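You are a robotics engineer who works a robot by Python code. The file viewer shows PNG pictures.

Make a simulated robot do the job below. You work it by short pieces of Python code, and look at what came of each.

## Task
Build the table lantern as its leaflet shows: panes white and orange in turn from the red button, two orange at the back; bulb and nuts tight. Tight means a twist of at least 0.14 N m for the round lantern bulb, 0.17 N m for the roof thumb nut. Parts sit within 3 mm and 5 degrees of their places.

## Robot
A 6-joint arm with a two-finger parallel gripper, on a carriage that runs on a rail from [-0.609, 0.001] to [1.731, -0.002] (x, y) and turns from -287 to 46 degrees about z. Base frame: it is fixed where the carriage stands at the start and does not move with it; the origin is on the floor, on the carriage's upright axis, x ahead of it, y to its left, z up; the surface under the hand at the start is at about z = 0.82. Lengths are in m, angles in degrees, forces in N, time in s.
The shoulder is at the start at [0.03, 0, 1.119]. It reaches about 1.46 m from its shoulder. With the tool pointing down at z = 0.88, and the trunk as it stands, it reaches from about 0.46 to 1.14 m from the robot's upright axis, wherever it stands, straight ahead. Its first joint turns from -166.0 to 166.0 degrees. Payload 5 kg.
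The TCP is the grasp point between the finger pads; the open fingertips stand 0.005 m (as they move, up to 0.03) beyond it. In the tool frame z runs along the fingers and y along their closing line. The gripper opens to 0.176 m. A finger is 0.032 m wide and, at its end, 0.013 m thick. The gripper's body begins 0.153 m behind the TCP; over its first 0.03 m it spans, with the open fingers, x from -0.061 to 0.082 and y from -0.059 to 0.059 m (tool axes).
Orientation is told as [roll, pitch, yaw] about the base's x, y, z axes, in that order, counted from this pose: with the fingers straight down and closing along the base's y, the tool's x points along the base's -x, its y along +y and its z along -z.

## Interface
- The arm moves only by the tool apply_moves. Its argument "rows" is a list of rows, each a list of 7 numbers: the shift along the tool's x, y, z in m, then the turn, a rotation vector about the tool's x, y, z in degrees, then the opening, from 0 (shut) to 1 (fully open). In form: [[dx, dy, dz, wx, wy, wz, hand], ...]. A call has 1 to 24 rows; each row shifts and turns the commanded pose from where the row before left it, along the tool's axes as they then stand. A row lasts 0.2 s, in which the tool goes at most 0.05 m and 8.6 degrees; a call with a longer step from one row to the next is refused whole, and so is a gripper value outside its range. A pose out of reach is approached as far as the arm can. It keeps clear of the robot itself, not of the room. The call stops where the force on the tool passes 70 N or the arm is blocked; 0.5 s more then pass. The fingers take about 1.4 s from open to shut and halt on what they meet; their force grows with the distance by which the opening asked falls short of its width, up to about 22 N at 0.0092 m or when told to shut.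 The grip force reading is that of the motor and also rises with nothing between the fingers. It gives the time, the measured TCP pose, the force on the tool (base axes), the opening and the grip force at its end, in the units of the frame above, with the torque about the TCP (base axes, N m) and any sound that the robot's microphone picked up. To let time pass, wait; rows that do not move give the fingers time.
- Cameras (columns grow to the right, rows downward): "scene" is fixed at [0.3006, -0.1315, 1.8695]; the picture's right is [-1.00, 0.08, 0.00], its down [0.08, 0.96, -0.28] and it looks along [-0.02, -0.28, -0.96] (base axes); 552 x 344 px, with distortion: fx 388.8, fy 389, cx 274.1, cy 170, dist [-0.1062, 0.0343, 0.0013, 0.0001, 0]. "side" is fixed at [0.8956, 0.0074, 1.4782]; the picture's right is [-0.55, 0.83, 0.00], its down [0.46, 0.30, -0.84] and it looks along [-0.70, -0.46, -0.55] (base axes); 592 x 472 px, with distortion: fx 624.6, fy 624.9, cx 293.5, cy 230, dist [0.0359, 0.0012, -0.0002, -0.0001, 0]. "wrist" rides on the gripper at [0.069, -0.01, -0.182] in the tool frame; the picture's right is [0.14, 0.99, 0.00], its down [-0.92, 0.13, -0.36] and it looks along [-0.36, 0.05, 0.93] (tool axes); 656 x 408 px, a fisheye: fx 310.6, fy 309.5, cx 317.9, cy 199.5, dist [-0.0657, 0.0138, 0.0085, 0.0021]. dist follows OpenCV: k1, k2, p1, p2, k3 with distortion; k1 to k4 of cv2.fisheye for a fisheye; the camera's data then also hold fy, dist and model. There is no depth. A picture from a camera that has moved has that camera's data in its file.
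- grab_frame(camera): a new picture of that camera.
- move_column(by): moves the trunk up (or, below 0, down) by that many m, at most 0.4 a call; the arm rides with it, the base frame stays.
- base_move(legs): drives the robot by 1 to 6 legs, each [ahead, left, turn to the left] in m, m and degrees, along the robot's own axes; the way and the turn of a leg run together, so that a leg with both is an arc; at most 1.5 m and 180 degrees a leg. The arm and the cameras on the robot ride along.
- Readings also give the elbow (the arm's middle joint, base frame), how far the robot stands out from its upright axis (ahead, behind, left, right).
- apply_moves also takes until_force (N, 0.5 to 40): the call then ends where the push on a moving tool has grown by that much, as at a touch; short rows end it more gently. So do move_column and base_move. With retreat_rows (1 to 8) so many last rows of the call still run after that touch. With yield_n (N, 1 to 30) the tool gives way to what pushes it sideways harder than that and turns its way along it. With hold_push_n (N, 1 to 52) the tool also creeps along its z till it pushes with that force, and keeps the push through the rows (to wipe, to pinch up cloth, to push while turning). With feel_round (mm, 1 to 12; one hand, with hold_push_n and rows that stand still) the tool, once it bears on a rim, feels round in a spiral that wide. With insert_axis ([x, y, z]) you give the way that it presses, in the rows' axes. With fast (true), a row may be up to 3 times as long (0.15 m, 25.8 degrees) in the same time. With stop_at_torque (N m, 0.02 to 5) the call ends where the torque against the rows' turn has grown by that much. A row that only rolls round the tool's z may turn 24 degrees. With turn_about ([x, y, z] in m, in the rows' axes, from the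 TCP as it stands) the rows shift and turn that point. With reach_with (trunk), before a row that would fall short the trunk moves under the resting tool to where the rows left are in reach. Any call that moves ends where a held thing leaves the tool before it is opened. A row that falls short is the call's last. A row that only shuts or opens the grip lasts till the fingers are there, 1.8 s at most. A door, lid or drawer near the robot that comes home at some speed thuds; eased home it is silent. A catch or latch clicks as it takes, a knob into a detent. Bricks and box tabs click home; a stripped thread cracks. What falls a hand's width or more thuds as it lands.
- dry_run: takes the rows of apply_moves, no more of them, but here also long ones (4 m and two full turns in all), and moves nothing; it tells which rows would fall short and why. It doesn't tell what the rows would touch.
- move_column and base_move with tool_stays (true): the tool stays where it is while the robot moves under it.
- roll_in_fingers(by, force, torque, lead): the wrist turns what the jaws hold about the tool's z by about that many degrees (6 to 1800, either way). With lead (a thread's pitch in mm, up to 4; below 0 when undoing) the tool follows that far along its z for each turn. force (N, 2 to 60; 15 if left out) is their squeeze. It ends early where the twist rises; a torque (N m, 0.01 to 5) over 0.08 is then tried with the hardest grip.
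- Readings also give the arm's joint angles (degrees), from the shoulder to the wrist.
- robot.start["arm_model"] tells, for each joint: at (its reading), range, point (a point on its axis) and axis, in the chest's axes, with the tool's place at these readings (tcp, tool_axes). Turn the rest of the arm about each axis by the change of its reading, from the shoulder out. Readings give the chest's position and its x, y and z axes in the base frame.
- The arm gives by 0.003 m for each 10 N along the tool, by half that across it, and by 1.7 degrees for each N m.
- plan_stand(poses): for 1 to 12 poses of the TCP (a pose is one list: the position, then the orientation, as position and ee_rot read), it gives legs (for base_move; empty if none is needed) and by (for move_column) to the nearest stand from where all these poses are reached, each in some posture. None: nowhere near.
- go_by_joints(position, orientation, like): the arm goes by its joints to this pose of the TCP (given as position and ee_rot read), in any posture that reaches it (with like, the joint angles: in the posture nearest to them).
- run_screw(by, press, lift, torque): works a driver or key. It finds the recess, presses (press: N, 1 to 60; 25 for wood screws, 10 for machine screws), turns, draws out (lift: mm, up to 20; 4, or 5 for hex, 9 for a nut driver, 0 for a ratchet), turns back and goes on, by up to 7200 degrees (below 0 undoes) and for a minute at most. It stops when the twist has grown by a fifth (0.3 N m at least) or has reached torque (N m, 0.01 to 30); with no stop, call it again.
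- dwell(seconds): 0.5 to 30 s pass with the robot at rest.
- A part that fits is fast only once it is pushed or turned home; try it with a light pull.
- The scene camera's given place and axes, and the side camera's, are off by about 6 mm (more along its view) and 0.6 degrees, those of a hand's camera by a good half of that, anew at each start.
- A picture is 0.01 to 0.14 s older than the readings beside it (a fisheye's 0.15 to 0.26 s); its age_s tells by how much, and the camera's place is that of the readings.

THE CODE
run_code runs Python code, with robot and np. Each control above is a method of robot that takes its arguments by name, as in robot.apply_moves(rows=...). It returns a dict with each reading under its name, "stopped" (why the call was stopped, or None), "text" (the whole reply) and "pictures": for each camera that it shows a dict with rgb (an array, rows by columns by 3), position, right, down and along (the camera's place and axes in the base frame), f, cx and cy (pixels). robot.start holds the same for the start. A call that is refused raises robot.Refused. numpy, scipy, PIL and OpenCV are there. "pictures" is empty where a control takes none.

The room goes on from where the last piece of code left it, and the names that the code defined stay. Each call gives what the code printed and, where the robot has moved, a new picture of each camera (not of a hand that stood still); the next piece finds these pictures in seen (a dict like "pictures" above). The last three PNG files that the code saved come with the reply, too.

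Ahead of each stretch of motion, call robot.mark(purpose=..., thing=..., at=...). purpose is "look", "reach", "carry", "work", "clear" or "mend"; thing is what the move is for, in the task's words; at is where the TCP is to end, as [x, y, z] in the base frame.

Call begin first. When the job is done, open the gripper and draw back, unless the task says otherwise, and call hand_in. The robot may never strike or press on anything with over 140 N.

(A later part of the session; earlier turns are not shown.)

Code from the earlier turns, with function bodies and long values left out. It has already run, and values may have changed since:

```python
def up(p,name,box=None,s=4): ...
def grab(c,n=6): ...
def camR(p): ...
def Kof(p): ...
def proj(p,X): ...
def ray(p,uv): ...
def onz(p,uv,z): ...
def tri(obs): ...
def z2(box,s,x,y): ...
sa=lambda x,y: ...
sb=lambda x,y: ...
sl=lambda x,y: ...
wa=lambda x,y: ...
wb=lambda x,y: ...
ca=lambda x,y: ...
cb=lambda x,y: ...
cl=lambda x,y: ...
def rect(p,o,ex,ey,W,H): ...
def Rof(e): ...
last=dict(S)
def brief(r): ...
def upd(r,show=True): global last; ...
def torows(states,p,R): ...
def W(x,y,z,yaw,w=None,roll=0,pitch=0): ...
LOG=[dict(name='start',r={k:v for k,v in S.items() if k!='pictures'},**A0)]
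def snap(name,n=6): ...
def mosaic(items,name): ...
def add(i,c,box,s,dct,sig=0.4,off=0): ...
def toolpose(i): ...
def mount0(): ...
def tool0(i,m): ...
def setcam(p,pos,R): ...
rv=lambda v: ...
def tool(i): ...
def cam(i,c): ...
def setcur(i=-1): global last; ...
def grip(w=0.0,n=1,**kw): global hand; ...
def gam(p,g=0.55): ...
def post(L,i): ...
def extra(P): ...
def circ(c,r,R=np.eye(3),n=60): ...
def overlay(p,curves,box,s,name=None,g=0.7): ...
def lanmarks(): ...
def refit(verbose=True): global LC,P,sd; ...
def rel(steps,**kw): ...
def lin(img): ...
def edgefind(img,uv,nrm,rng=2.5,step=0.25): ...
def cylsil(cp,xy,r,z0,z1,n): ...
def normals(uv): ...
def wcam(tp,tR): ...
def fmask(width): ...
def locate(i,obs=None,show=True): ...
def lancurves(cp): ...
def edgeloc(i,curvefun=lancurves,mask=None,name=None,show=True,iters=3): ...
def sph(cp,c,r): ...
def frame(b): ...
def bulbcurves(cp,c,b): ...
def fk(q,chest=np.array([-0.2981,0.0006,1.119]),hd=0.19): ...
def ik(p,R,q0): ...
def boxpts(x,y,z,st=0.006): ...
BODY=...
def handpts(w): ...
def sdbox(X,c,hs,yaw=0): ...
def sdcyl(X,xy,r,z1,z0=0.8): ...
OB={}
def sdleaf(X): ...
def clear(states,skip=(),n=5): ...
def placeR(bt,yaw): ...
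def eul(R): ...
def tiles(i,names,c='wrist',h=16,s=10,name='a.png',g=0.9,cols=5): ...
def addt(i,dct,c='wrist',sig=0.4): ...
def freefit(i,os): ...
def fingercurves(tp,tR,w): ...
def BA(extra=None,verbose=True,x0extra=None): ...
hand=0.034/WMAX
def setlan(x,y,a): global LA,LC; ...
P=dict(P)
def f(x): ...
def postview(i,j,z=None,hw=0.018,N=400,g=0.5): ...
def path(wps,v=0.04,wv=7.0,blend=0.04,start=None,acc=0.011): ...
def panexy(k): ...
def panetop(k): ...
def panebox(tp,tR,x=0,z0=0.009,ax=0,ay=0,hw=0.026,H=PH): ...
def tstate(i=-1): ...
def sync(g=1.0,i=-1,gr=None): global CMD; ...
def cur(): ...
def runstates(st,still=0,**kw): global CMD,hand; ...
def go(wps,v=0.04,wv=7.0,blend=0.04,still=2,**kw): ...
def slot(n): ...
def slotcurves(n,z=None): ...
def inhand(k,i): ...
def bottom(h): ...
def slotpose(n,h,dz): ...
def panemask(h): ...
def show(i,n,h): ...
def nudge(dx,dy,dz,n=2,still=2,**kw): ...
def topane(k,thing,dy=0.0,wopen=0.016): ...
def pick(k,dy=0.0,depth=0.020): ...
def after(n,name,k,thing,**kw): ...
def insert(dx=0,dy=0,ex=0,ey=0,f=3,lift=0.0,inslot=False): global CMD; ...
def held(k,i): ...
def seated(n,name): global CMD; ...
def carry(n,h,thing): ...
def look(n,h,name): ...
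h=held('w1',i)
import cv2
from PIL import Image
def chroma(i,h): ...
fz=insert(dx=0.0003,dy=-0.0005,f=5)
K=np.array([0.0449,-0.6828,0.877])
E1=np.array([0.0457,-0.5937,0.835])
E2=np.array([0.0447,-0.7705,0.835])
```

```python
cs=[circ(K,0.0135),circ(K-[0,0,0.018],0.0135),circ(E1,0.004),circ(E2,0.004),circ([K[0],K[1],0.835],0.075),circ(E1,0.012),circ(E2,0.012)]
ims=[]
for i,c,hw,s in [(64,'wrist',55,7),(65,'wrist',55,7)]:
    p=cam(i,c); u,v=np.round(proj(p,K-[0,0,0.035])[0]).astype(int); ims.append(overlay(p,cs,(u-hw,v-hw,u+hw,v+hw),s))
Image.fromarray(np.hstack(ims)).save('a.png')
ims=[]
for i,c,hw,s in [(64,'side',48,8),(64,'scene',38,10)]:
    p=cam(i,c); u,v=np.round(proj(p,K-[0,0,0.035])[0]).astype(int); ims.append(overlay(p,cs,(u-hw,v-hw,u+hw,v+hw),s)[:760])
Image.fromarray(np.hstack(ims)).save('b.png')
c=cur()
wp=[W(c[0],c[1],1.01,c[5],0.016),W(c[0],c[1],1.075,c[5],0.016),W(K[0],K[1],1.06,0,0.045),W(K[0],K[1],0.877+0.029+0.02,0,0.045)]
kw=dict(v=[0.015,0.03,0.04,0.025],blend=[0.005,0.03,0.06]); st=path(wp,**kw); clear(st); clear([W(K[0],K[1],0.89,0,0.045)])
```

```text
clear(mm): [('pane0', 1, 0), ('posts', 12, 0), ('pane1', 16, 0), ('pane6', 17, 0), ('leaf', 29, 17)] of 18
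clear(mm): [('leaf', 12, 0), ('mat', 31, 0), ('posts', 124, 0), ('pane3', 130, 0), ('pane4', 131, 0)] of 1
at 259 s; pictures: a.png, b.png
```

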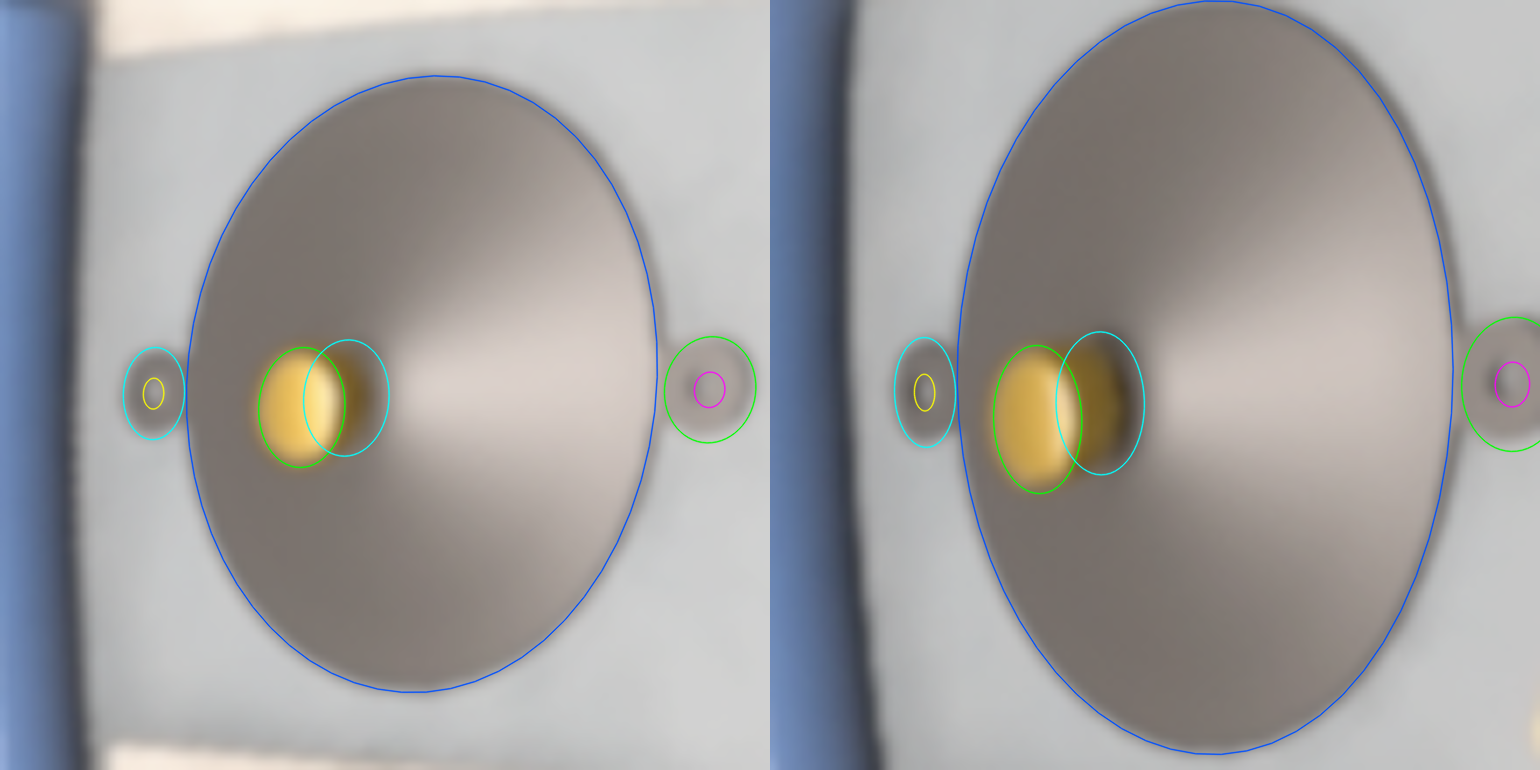

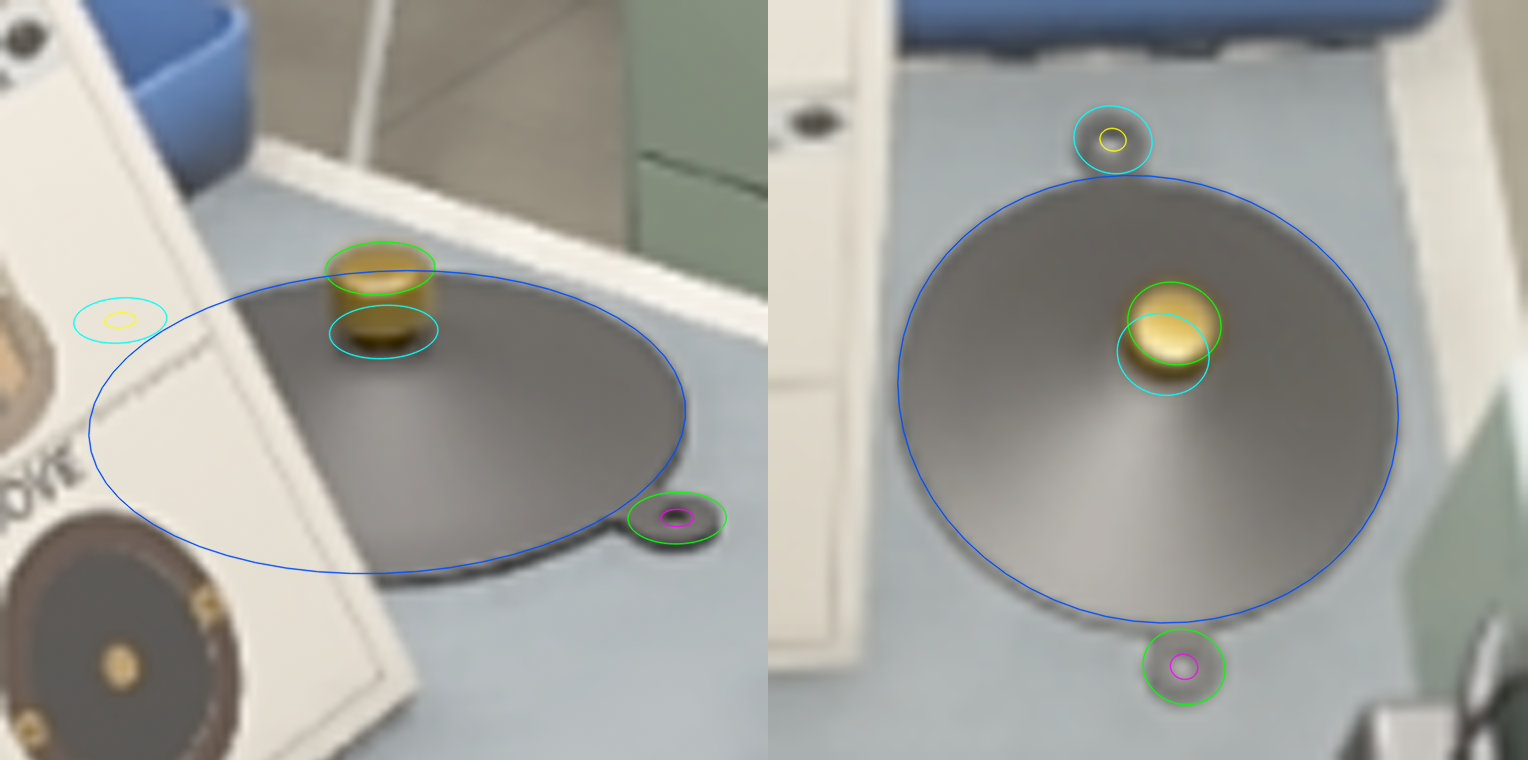

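```python
for z in np.arange(-0.16,-0.42,-0.02):
    s=BODY[np.abs(BODY[:,2]-z)<0.01]
    if len(s): print(round(z,2),s[:,:2].min(0).round(3),s[:,:2].max(0).round(3))
for yaw in (20,10,0,-10,-20,-30,-45,-60,-90):
    print(yaw,end=' '); clear([W(K[0],K[1],0.892,yaw,0.045)],n=1)
ims=[]
for i,c,bx,s in[(65,'side',(320,0,470,140),5),(65,'scene',(340,90,440,200),6)]:
    p=cam(i,c); tp,tR=tool(i); a=overlay(p,[],bx,s); uv=(proj(p,tp+BODY@tR.T)-bx[:2]+.5)*s-.5
    for u,v in uv[::3]: cv2.circle(a,(int(u),int(v)),1,(255,0,0),-1)
    ims.append(a[:660])
Image.fromarray(np.hstack(ims)).save('a.png')
```

```text
-0.16 [-0.061 -0.059] [0.055 0.059]
-0.18 [-0.09  -0.059] [0.1   0.059]
-0.2 [-0.09  -0.059] [0.1   0.059]
-0.22 [-0.09  -0.059] [0.1   0.059]
-0.24 [-0.09  -0.059] [0.055 0.059]
-0.26 [-0.09 -0.06] [0.06 0.06]
-0.28 [-0.09 -0.06] [0.06 0.06]
-0.3 [-0.06 -0.06] [0.06 0.06]
-0.32 [-0.06 -0.06] [0.06 0.06]
-0.34 [-0.06 -0.06] [0.06 0.06]
-0.36 [-0.06 -0.06] [0.06 0.06]
-0.38 [-0.06 -0.06] [0.06 0.06]
-0.4 [-0.06 -0.06] [0.06 0.06]
20 clear(mm): [('leaf', 16, 0)] of 1
10 clear(mm): [('leaf', 23, 0)] of 1
0 clear(mm): [('leaf', 13, 0)] of 1
-10 clear(mm): [('leaf', 10, 0)] of 1
-20 clear(mm): [('leaf', 12, 0)] of 1
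-30 clear(mm): [('leaf', 12, 0)] of 1
-45 clear(mm): [('leaf', 8, 0)] of 1
-60 clear(mm): [('leaf', 14, 0)] of 1
-90 clear(mm): [('mat', 33, 0)] of 1
at 259 s; pictures: a.png
```

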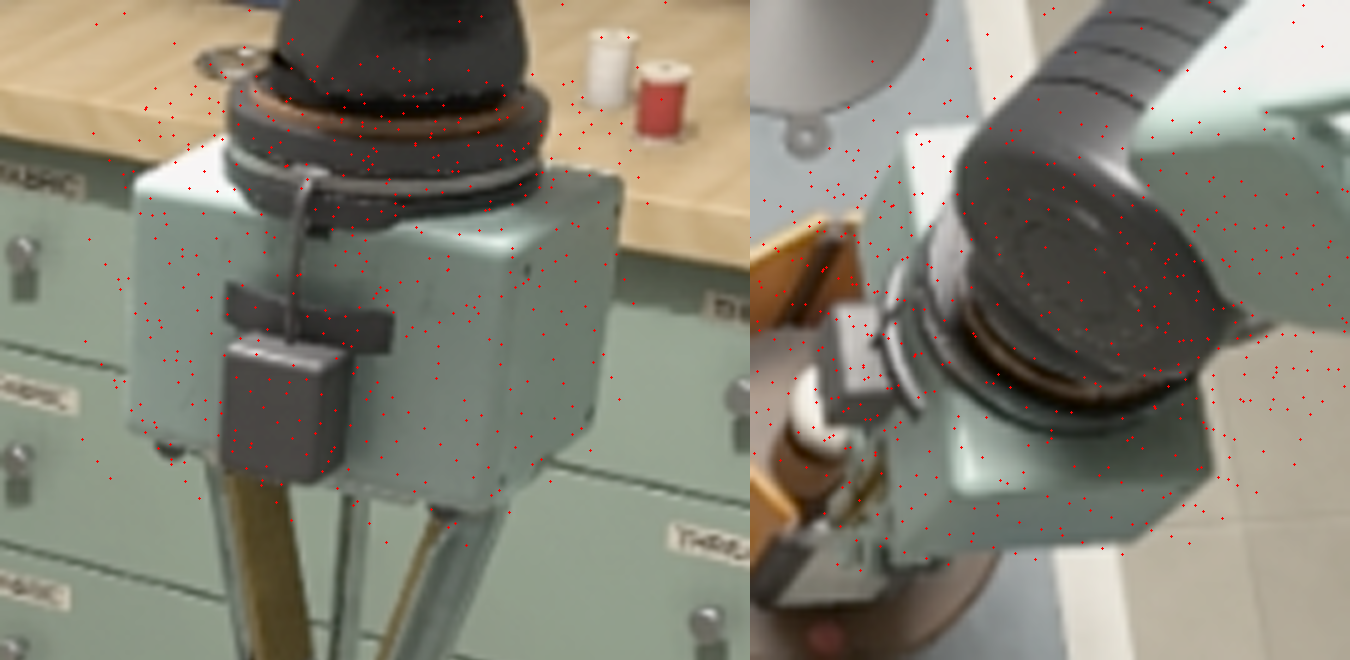

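```python
K=np.array([0.0450,-0.6823,0.877]); c=cur()
robot.mark(purpose='clear',thing='pane in its slot',at=[float(c[0]),float(c[1]),1.06])
grip(0.016,1)
robot.mark(purpose='reach',thing='roof',at=[float(K[0]),float(K[1]),0.89])
wp=[W(c[0],c[1],1.01,c[5],0.016),W(c[0],c[1],1.068,c[5],0.016),W(K[0],K[1],1.05,-0.3,0.044),W(K[0],K[1],0.877+0.029+0.018,-0.3,0.044)]
kw=dict(v=[0.015,0.03,0.04,0.025],blend=[0.005,0.03,0.06]); clear(path(wp,**kw))
r=go(wp,still=3,**kw); snap('over roof',8); sync(0.5,-1,0.3); i=len(LOG)-1
def roofc(K,a=89.7,R=np.eye(3)):
    e=R@np.array([np.cos(np.radians(a)),np.sin(np.radians(a)),0])*0.0878; B=K+R@[0,0,-0.0425]
    return [circ(K,0.013,R),circ(K+R@[0,0,-0.014],0.013,R),circ(B+e,0.004,R),circ(B-e,0.004,R),circ(B,0.0757,R),circ(B+e,0.012,R),circ(B-e,0.012,R)]
overlay(cam(i,'wrist'),roofc(K),(190,70,450,260),5,'a.png');
overlay(cam(i,'side'),roofc(K)+fingercurves(*tool(i),last['gripper_width']),(190,110,300,230),8,'b.png');
```

```text
t 259.4 position=[0.0696, -0.3626, 0.9837] ee_rot=[0.2, -0.3, -0.4] contact_f=[0.1, -0.1, 1.1] wrist_tor=[-0.01, 0.0, -0.02] gripper_w=0.016 grip_forc=0.1 q [47.4, 18.7, 0.0, 135.3, 0.7, 26.0, -47.6] | mean force: [0.12, 0.2, 0.11] joints allow a turn about the tool's z of: [220.0, -120.0]
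clear(mm): [('pane0', 5, 0), ('posts', 12, 0), ('pane1', 16, 0), ('pane6', 17, 0), ('leaf', 28, 16)] of 17
t 263.6 position=[0.045, -0.6799, 0.9245] ee_rot=[-0.1, 0.0, -0.1] contact_f=[0.7, 0.2, 0.4] wrist_tor=[-0.02, 0.01, -0.04] gripper_w=0.0436 grip_forc=0.1 q [65.4, 37.4, 0.0, 105.7, -0.3, 36.8, -64.9] | mean force: [0.17, -0.13, -0.17] joints allow a turn about the tool's z of: [230.0, -100.0]
log 66 over roof
meas-cmd mm [0.8 2.1 1.7] deg [-0.2   0.03  0.16]
at 264 s; pictures: scene, wrist, side, a.png, b.png
```

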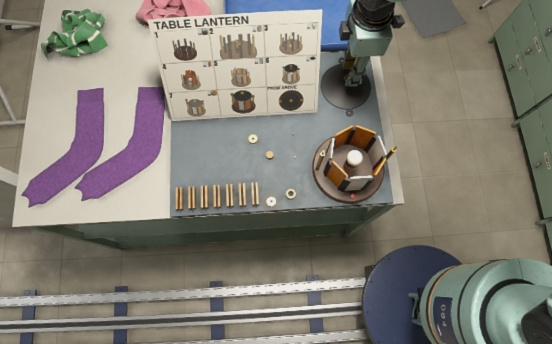

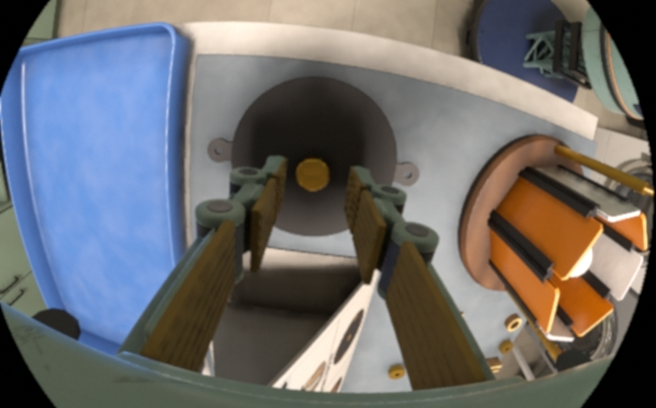

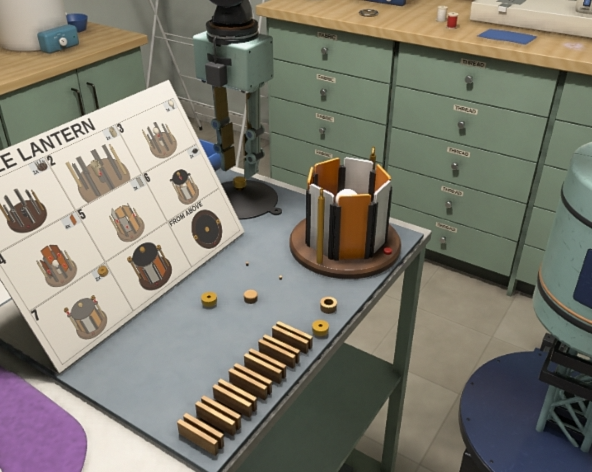

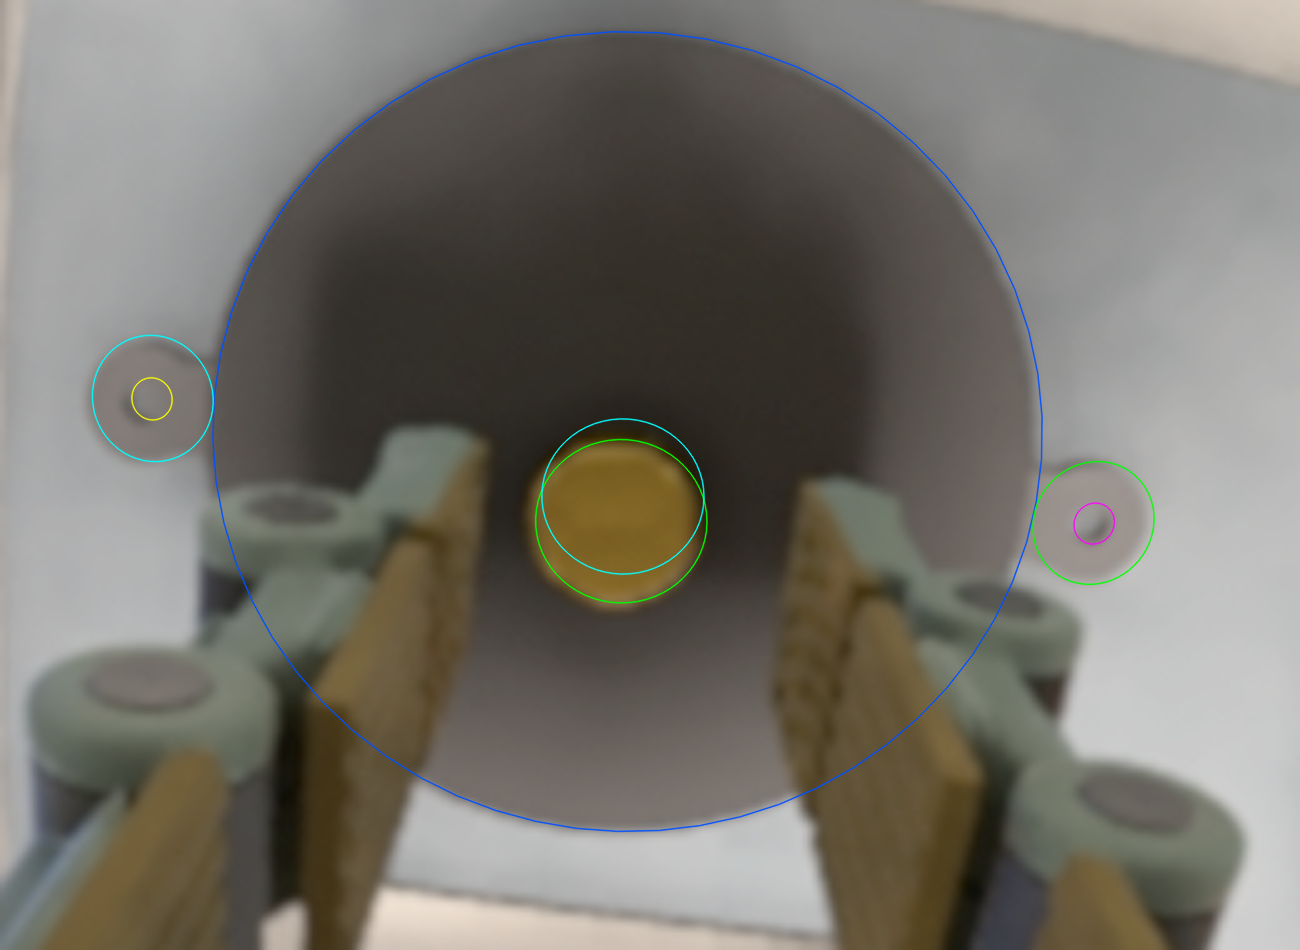

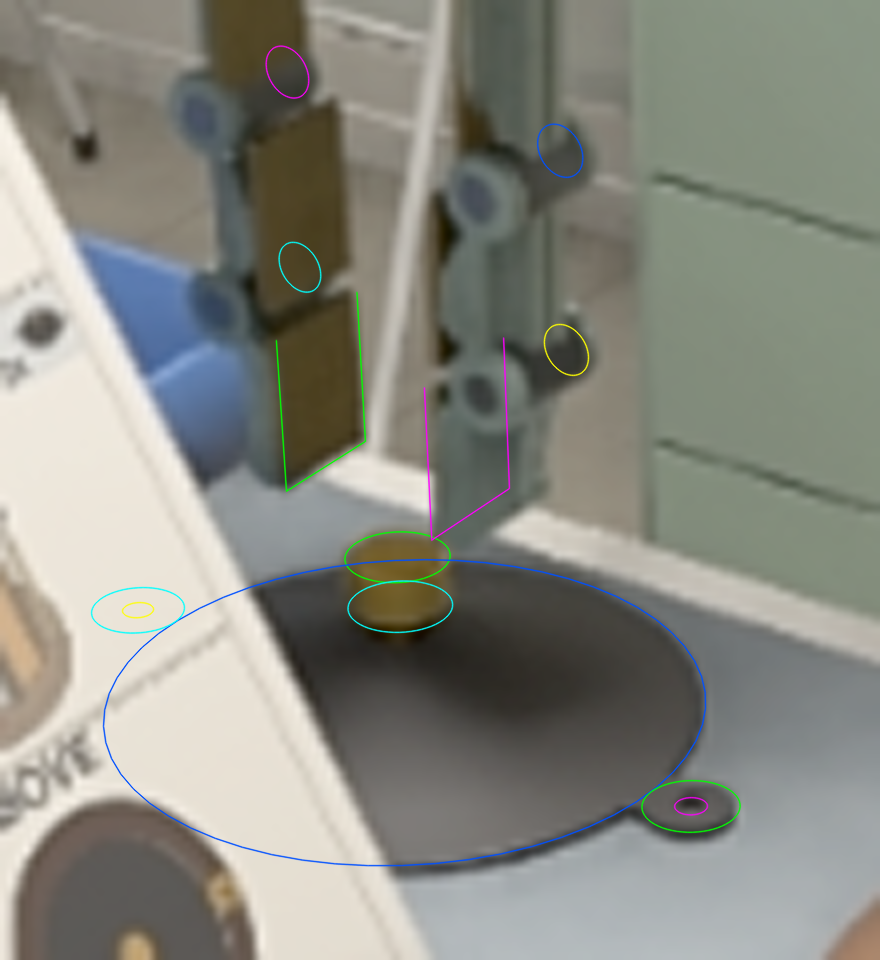

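```python
K=np.array([0.0453,-0.6830,0.877])
r=go([W(K[0],K[1],0.890,-0.3)],v=0.011,still=1)
if r['stopped'] or abs(r['contact_force'][2])>2.5: raise Exception('contact')
r=grip(0,3); snap('grip roof',8); i=len(LOG)-1; sync(0.5,i,0.4)
overlay(cam(i,'wrist'),roofc(K),(190,70,450,260),5,'a.png');
overlay(cam(i,'side'),roofc(K)+fingercurves(*tool(i),last['gripper_width']),(190,110,300,230),8,'b.png');
```

```text
t 264.9 position=[0.0444, -0.6827, 0.8914] ee_rot=[-0.1, 0.0, -0.1] contact_f=[0.0, -0.7, 0.1] wrist_tor=[-0.02, 0.03, 0.01] gripper_w=0.0436 grip_forc=0.0 q [65.5, 39.9, 0.0, 106.1, -0.3, 33.9, -65.0] | joints allow a turn about the tool's z of: [230.0, -100.0]
t 266.1 position=[0.0444, -0.6825, 0.8912] ee_rot=[0.2, 0.1, 0.0] contact_f=[0.3, -0.3, 0.2] wrist_tor=[0.02, 0.02, 0.0] gripper_w=0.0261 grip_forc=21.4 q [65.6, 40.0, 0.0, 105.9, 0.0, 34.4, -65.4] | mean force: [0.01, -0.04, 0.13] joints allow a turn about the tool's z of: [230.0, -100.0]
log 67 grip roof
meas-cmd mm [-0.1  0.   0.7] deg [0.25 0.12 0.29]
at 266 s; pictures: scene, wrist, side, a.png, b.png
```

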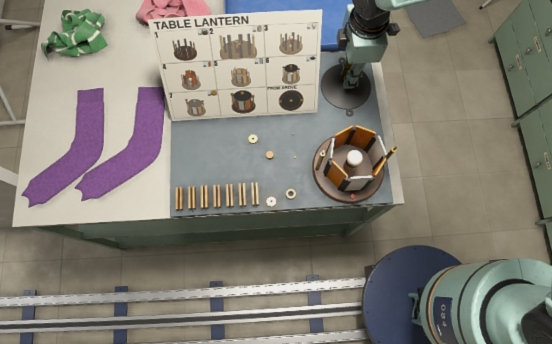

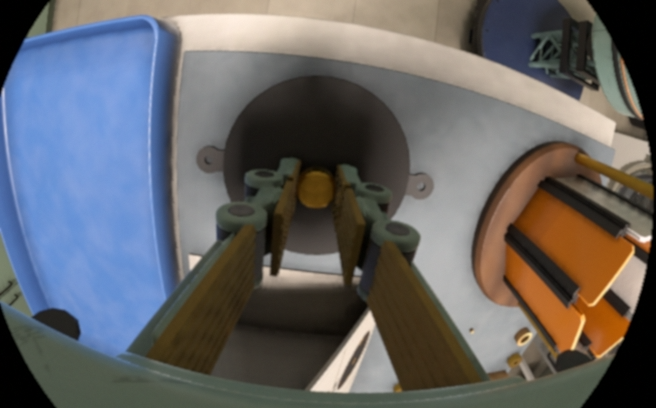

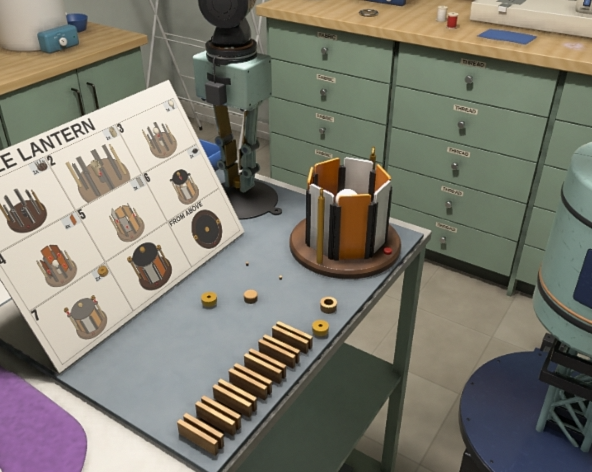

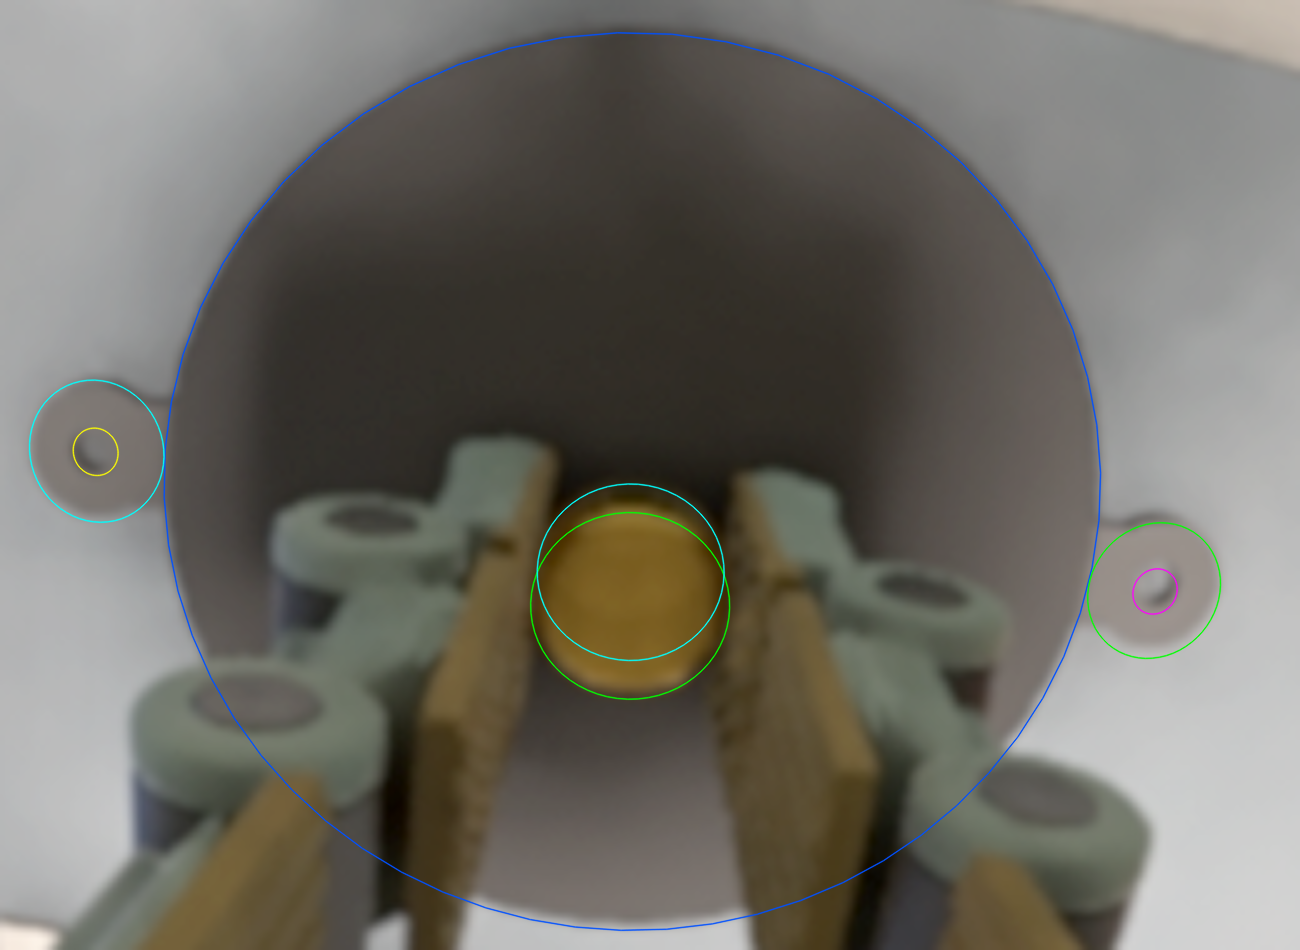

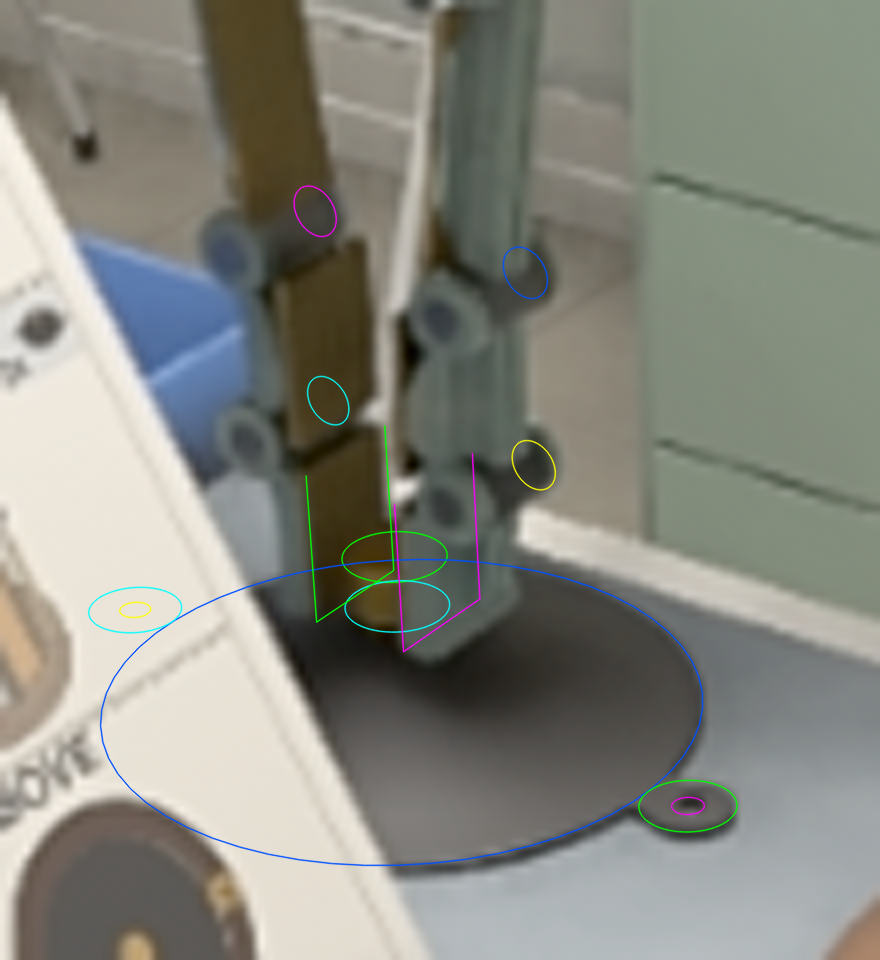

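```python
i=67; p=cam(i,'wrist'); tp,tR=tool(i); bx=(190,70,450,260)
eL=tR.T@(onz(p,z2(bx,5,96,451),0.8345)-tp); eR=tR.T@(onz(p,z2(bx,5,1154,588),0.8345)-tp); print(eL,eR,np.linalg.norm(eL-eR))
upT=tR.T@[0,0,1.]
def roofpose(zbot):
    # pose with ear undersides at height zbot over the studs
    a=(eR-eL)/np.linalg.norm(eR-eL); n=upT-a*(a@upT); n/=np.linalg.norm(n); A=np.array([a,np.cross(n,a),n]).T
    d=P['rod1tip']-P['rod2tip']; d[2]=0; d/=np.linalg.norm(d); B=np.array([d,np.cross([0,0,1],d),[0,0,1]]).T; R=B@A.T
    m=(P['rod1tip']+P['rod2tip'])/2; m[2]=zbot+0.0042
    return np.r_[m-R@(eL+eR)/2,eul(R),hand]
hv=roofpose(0.992+0.005); print(hv)
c=cur(); a=c.copy(); a[2]+=0.025; a[0]-=0.003
b=W(0.030,-0.655,1.10,-8); hi=hv.copy(); hi[2]=1.115; mid=hv.copy(); mid[2]+=0.025
wp=[a,b,hi,mid]; kw=dict(v=[0.015,0.035,0.035,0.012],blend=[0.005,0.06,0.025]); st=path(wp,**kw); clear(st)
ctr=(eL+eR)/2; RP=np.vstack([circ(ctr,0.076),circ(eL,0.012),circ(eR,0.012)])+[0,0,0.004]
for k in ('leaf','rods','pane3','pane4'): print(k,np.round([OB[k](s[:3]+RP@Rof(s[3:6]).T).min()*1e3 for s in st]))
```

```text
[ 0.0003 -0.0879  0.0559] [-0.0001  0.0872  0.0566] 0.1751711007081674
[  0.071   -0.4272   1.0574   0.2514   0.1215 -89.9998   0.    ]
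clear(mm): [('leaf', 18, 0), ('mat', 44, 0), ('pane6', 90, 20), ('pane3', 90, 20), ('pane1', 90, 20)] of 21
leaf [ 40.  37.  30.  26.  27.  31.  41.  52.  64.  75.  87. 100. 114. 128. 143. 158. 174. 188. 192. 187. 183.]
rods [162. 161. 157. 153. 148. 144. 139. 135. 123. 109.  95.  84.  74.  68.  64.  62.  62.  62.  53.  41.  32.]
pane3 [88. 88. 83. 79. 74. 71. 72. 72. 72. 73. 72. 74. 75. 79. 83. 85. 83. 80. 71. 58. 49.]
pane4 [91. 91. 87. 82. 77. 74. 74. 73. 71. 71. 72. 73. 75. 76. 78. 80. 82. 80. 71. 58. 49.]
at 266 s; pictures: none, as the robot has not moved
```

```python
robot.mark(purpose='carry',thing='roof',at=[float(x) for x in roofpose(0.974)[:3]])
r=go(wp,still=0,**kw)
assert not r['stopped']
snap('roof mid',1); sync(0.4,-1,0.5)
r=go([hv],v=0.008,still=3); snap('roof hover',10)
def roofshow(i):
    tp,tR=tool(i); cs=[]
    for e,k in((eL,'rod2'),(eR,'rod1')):
        X=tp+tR@e; print(k,'ear top - tip (base mm)',np.round((X-P[k+'tip'])*1e3,2))
    def cv(e,k):
        X=tp+tR@e; T=P[k+'tip']; return [circ(X,0.004),circ(X,0.012),circ(T,0.0025),circ(P[k+'sh'],0.005),np.array([T,T-[0,0,0.14]])]
    for cn,hw,s,nm in(('wrist',24,14,'a.png'),('side',24,14,'b.png'),('scene',16,21,'c.png')):
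        p=cam(i,cn); rows=[]
        for withc in(0,1):
            ims=[]
            for e,k in((eL,'rod2'),(eR,'rod1')):
                u,v=np.round(proj(p,tp+tR@e)[0]).astype(int); ims.append(overlay(p,cv(e,k) if withc else [],(u-hw,v-hw*3//4,u+hw,v+hw*3//4),s,g=.6))
            rows.append(np.hstack(ims))
        Image.fromarray(np.vstack(rows)).save(nm)
roofshow(-1)
```

```text
t 270.8 position=[0.0705, -0.4275, 1.0851] ee_rot=[0.2, 0.2, -89.8] contact_f=[0.6, 0.4, -1.1] wrist_tor=[-0.1, -0.07, 0.01] gripper_w=0.0261 grip_forc=21.5 q [52.0, 13.9, 0.0, 124.4, 0.5, 41.7, 37.6] | joints allow a turn about the tool's z of: [130.0, -210.0]
log 68 roof mid
meas-cmd mm [ 0.2 -0.4  2.3] deg [0.04 0.1  0.23]
t 272.2 position=[0.0706, -0.4278, 1.0592] ee_rot=[0.2, 0.2, -89.8] contact_f=[-0.6, 0.0, -0.9] wrist_tor=[0.0, -0.01, -0.01] gripper_w=0.0261 grip_forc=21.3 q [52.0, 15.7, 0.0, 125.9, 0.5, 38.4, 37.7] | mean force: [0.14, -0.27, -1.95] joints allow a turn about the tool's z of: [130.0, -210.0]
log 69 roof hover
rod2 ear top - tip (base mm) [ 0.66 -0.7  10.22]
rod1 ear top - tip (base mm) [ 0.06 -0.05 10.1 ]
at 272 s; pictures: scene, wrist, side, a.png, b.png, c.png
```

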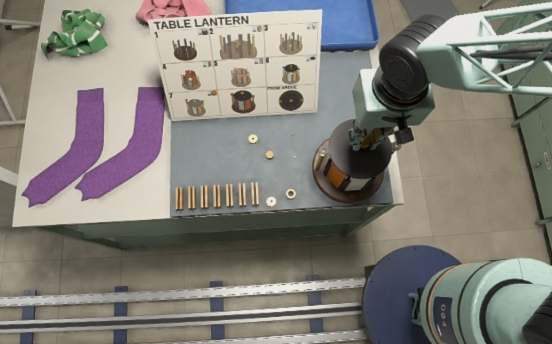

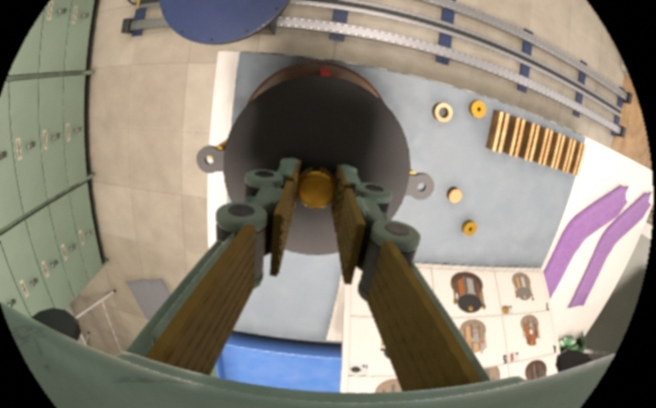

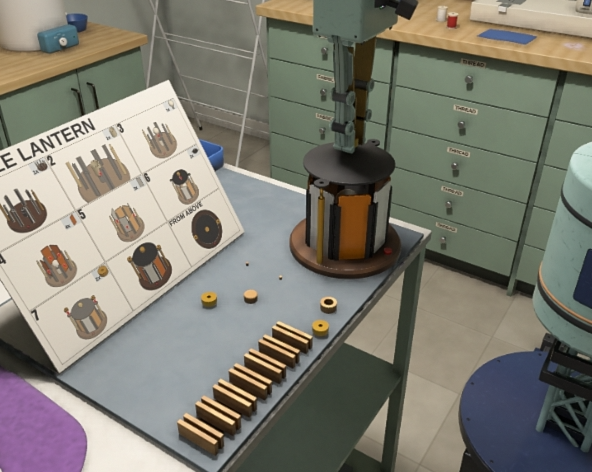

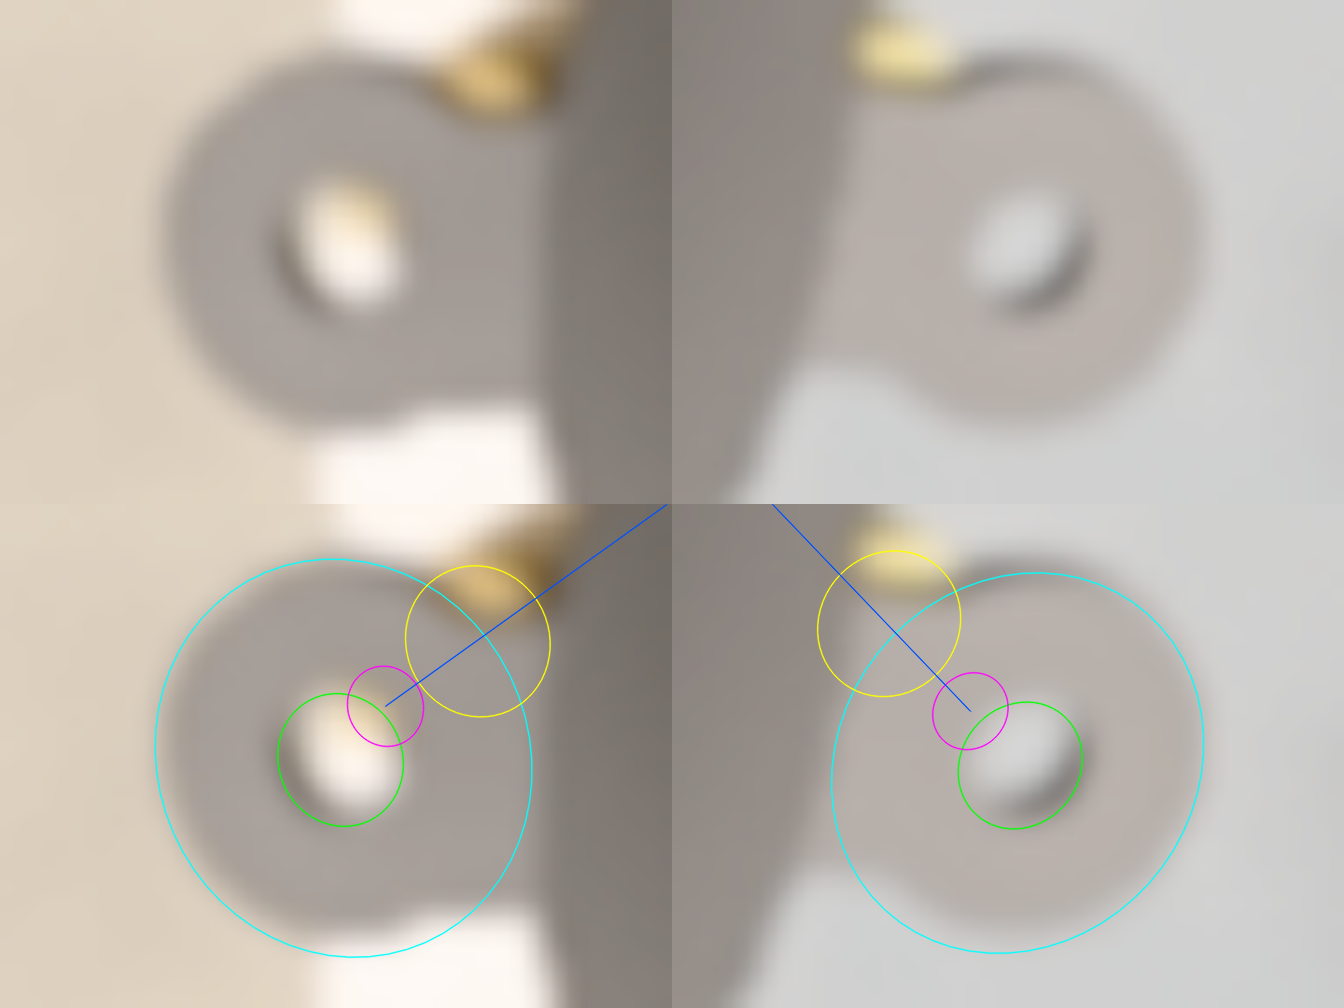

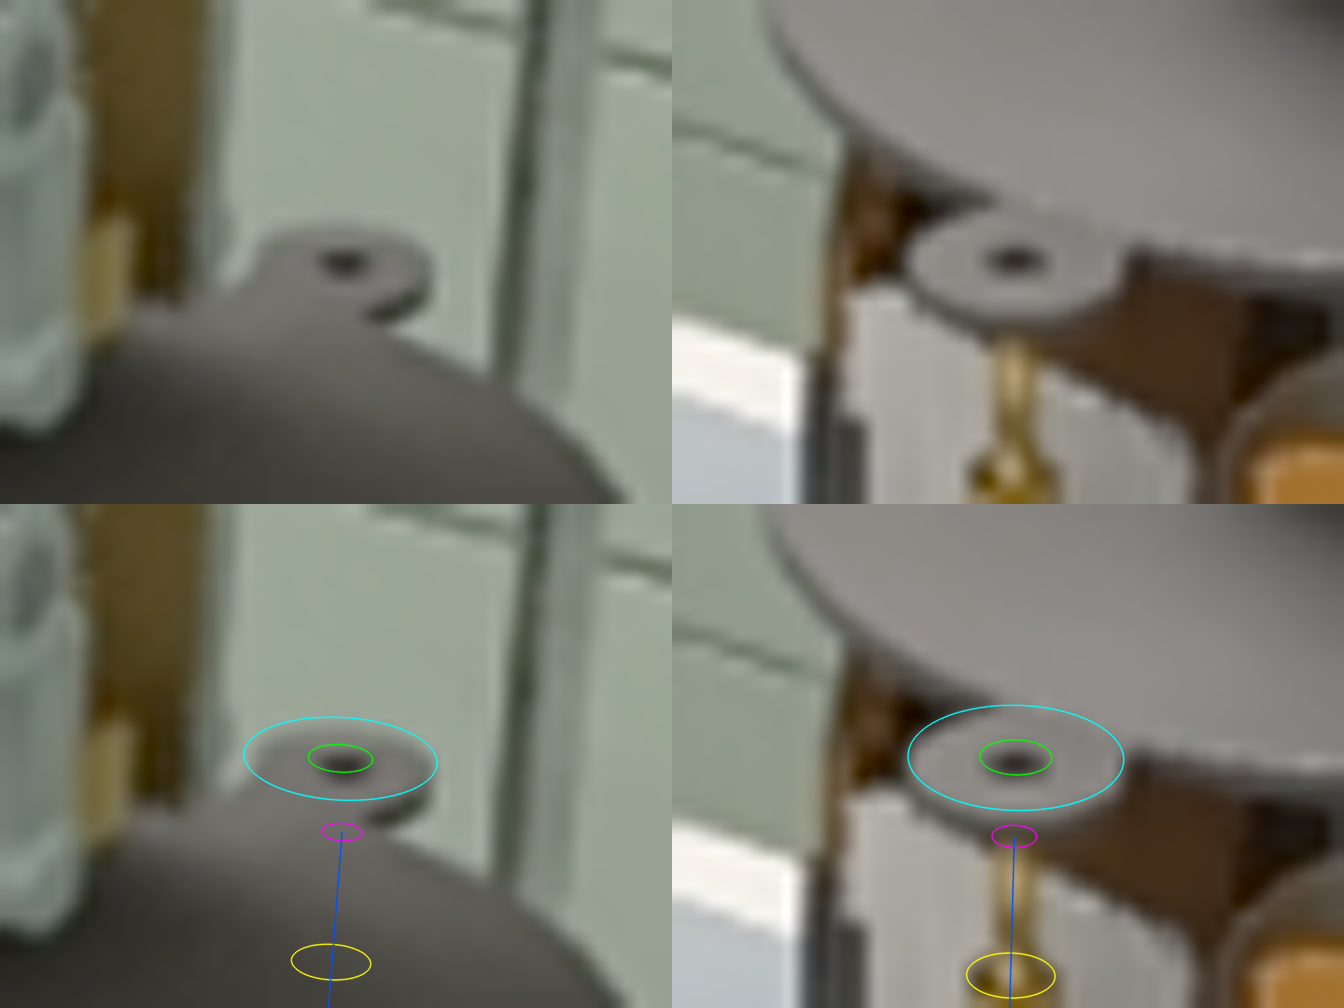

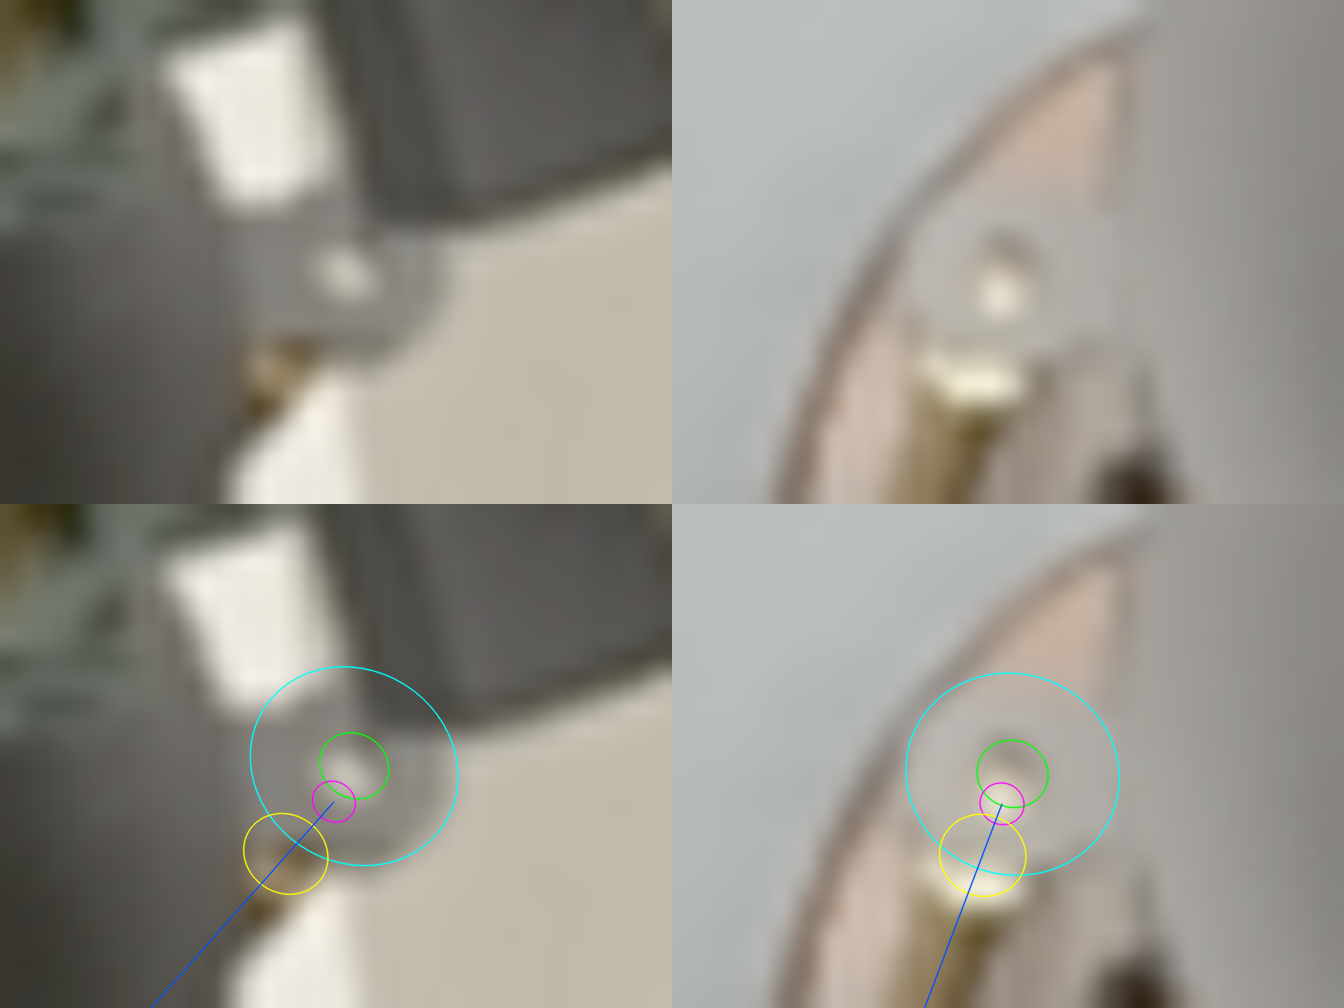

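```python
c=cur(); st=[]
for z in np.cumsum([0.003]*3+[0.004]*3+[0.002]*4):
    t=c.copy(); t[2]-=z; t[1]+=0.0003; st.append(t)
r=runstates(st,0,until_force=4); snap('roof down',10); roofshow(-1); print(r['text'])
```

```text
t 274.5 position=[0.0714, -0.4264, 1.035] ee_rot=[0.2, 0.2, -89.8] contact_f=[-0.8, 0.9, -1.8] wrist_tor=[-0.04, 0.0, 0.0] gripper_w=0.0261 grip_forc=21.3 q [51.9, 17.4, 0.0, 127.2, 0.5, 35.5, 37.7] | joints allow a turn about the tool's z of: [130.0, -210.0] stopped in row 9: the force on the tool changed by as much as was asked; the commanded pose now lies on the row's line, as far along as the tool got
log 70 roof down
rod2 ear top - tip (base mm) [  0.98  -0.16 -12.83]
rod1 ear top - tip (base mm) [  0.38   0.29 -13.01]
time: 274.5
position: [0.0714, -0.4264, 1.035]
ee_rot: [0.2, 0.2, -89.8]
contact_force: [-0.8, 0.9, -1.8]
wrist_torque: [-0.04, 0.0, 0.0]
gripper_width: 0.0261
grip_force: 21.3
joint angles: [51.9, 17.4, 0.0, 127.2, 0.5, 35.5, 37.7]
elbow: [-0.1207, -0.1847, 1.7226]
joints allow a turn about the tool's z of: [130.0, -210.0]
trunk travel left (down, up): [-0.086, 0.264]
robot x, y, heading: [-0.296, -0.0003, -0.0]
stands out: [2.259, 0.542, 0.319, 0.503]
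chest position: [-0.2987, 0.0004, 1.1197]
chest axes: [[1.0, 0.0032, 0.0], [-0.0032, 1.0, 0.0], [0.0, 0.0, 1.0]]
stopped in row 9: the force on the tool changed by as much as was asked; the commanded pose now lies on the row's line, as far along as the tool got
at 274 s; pictures: scene, wrist, side, a.png, b.png, c.png
```

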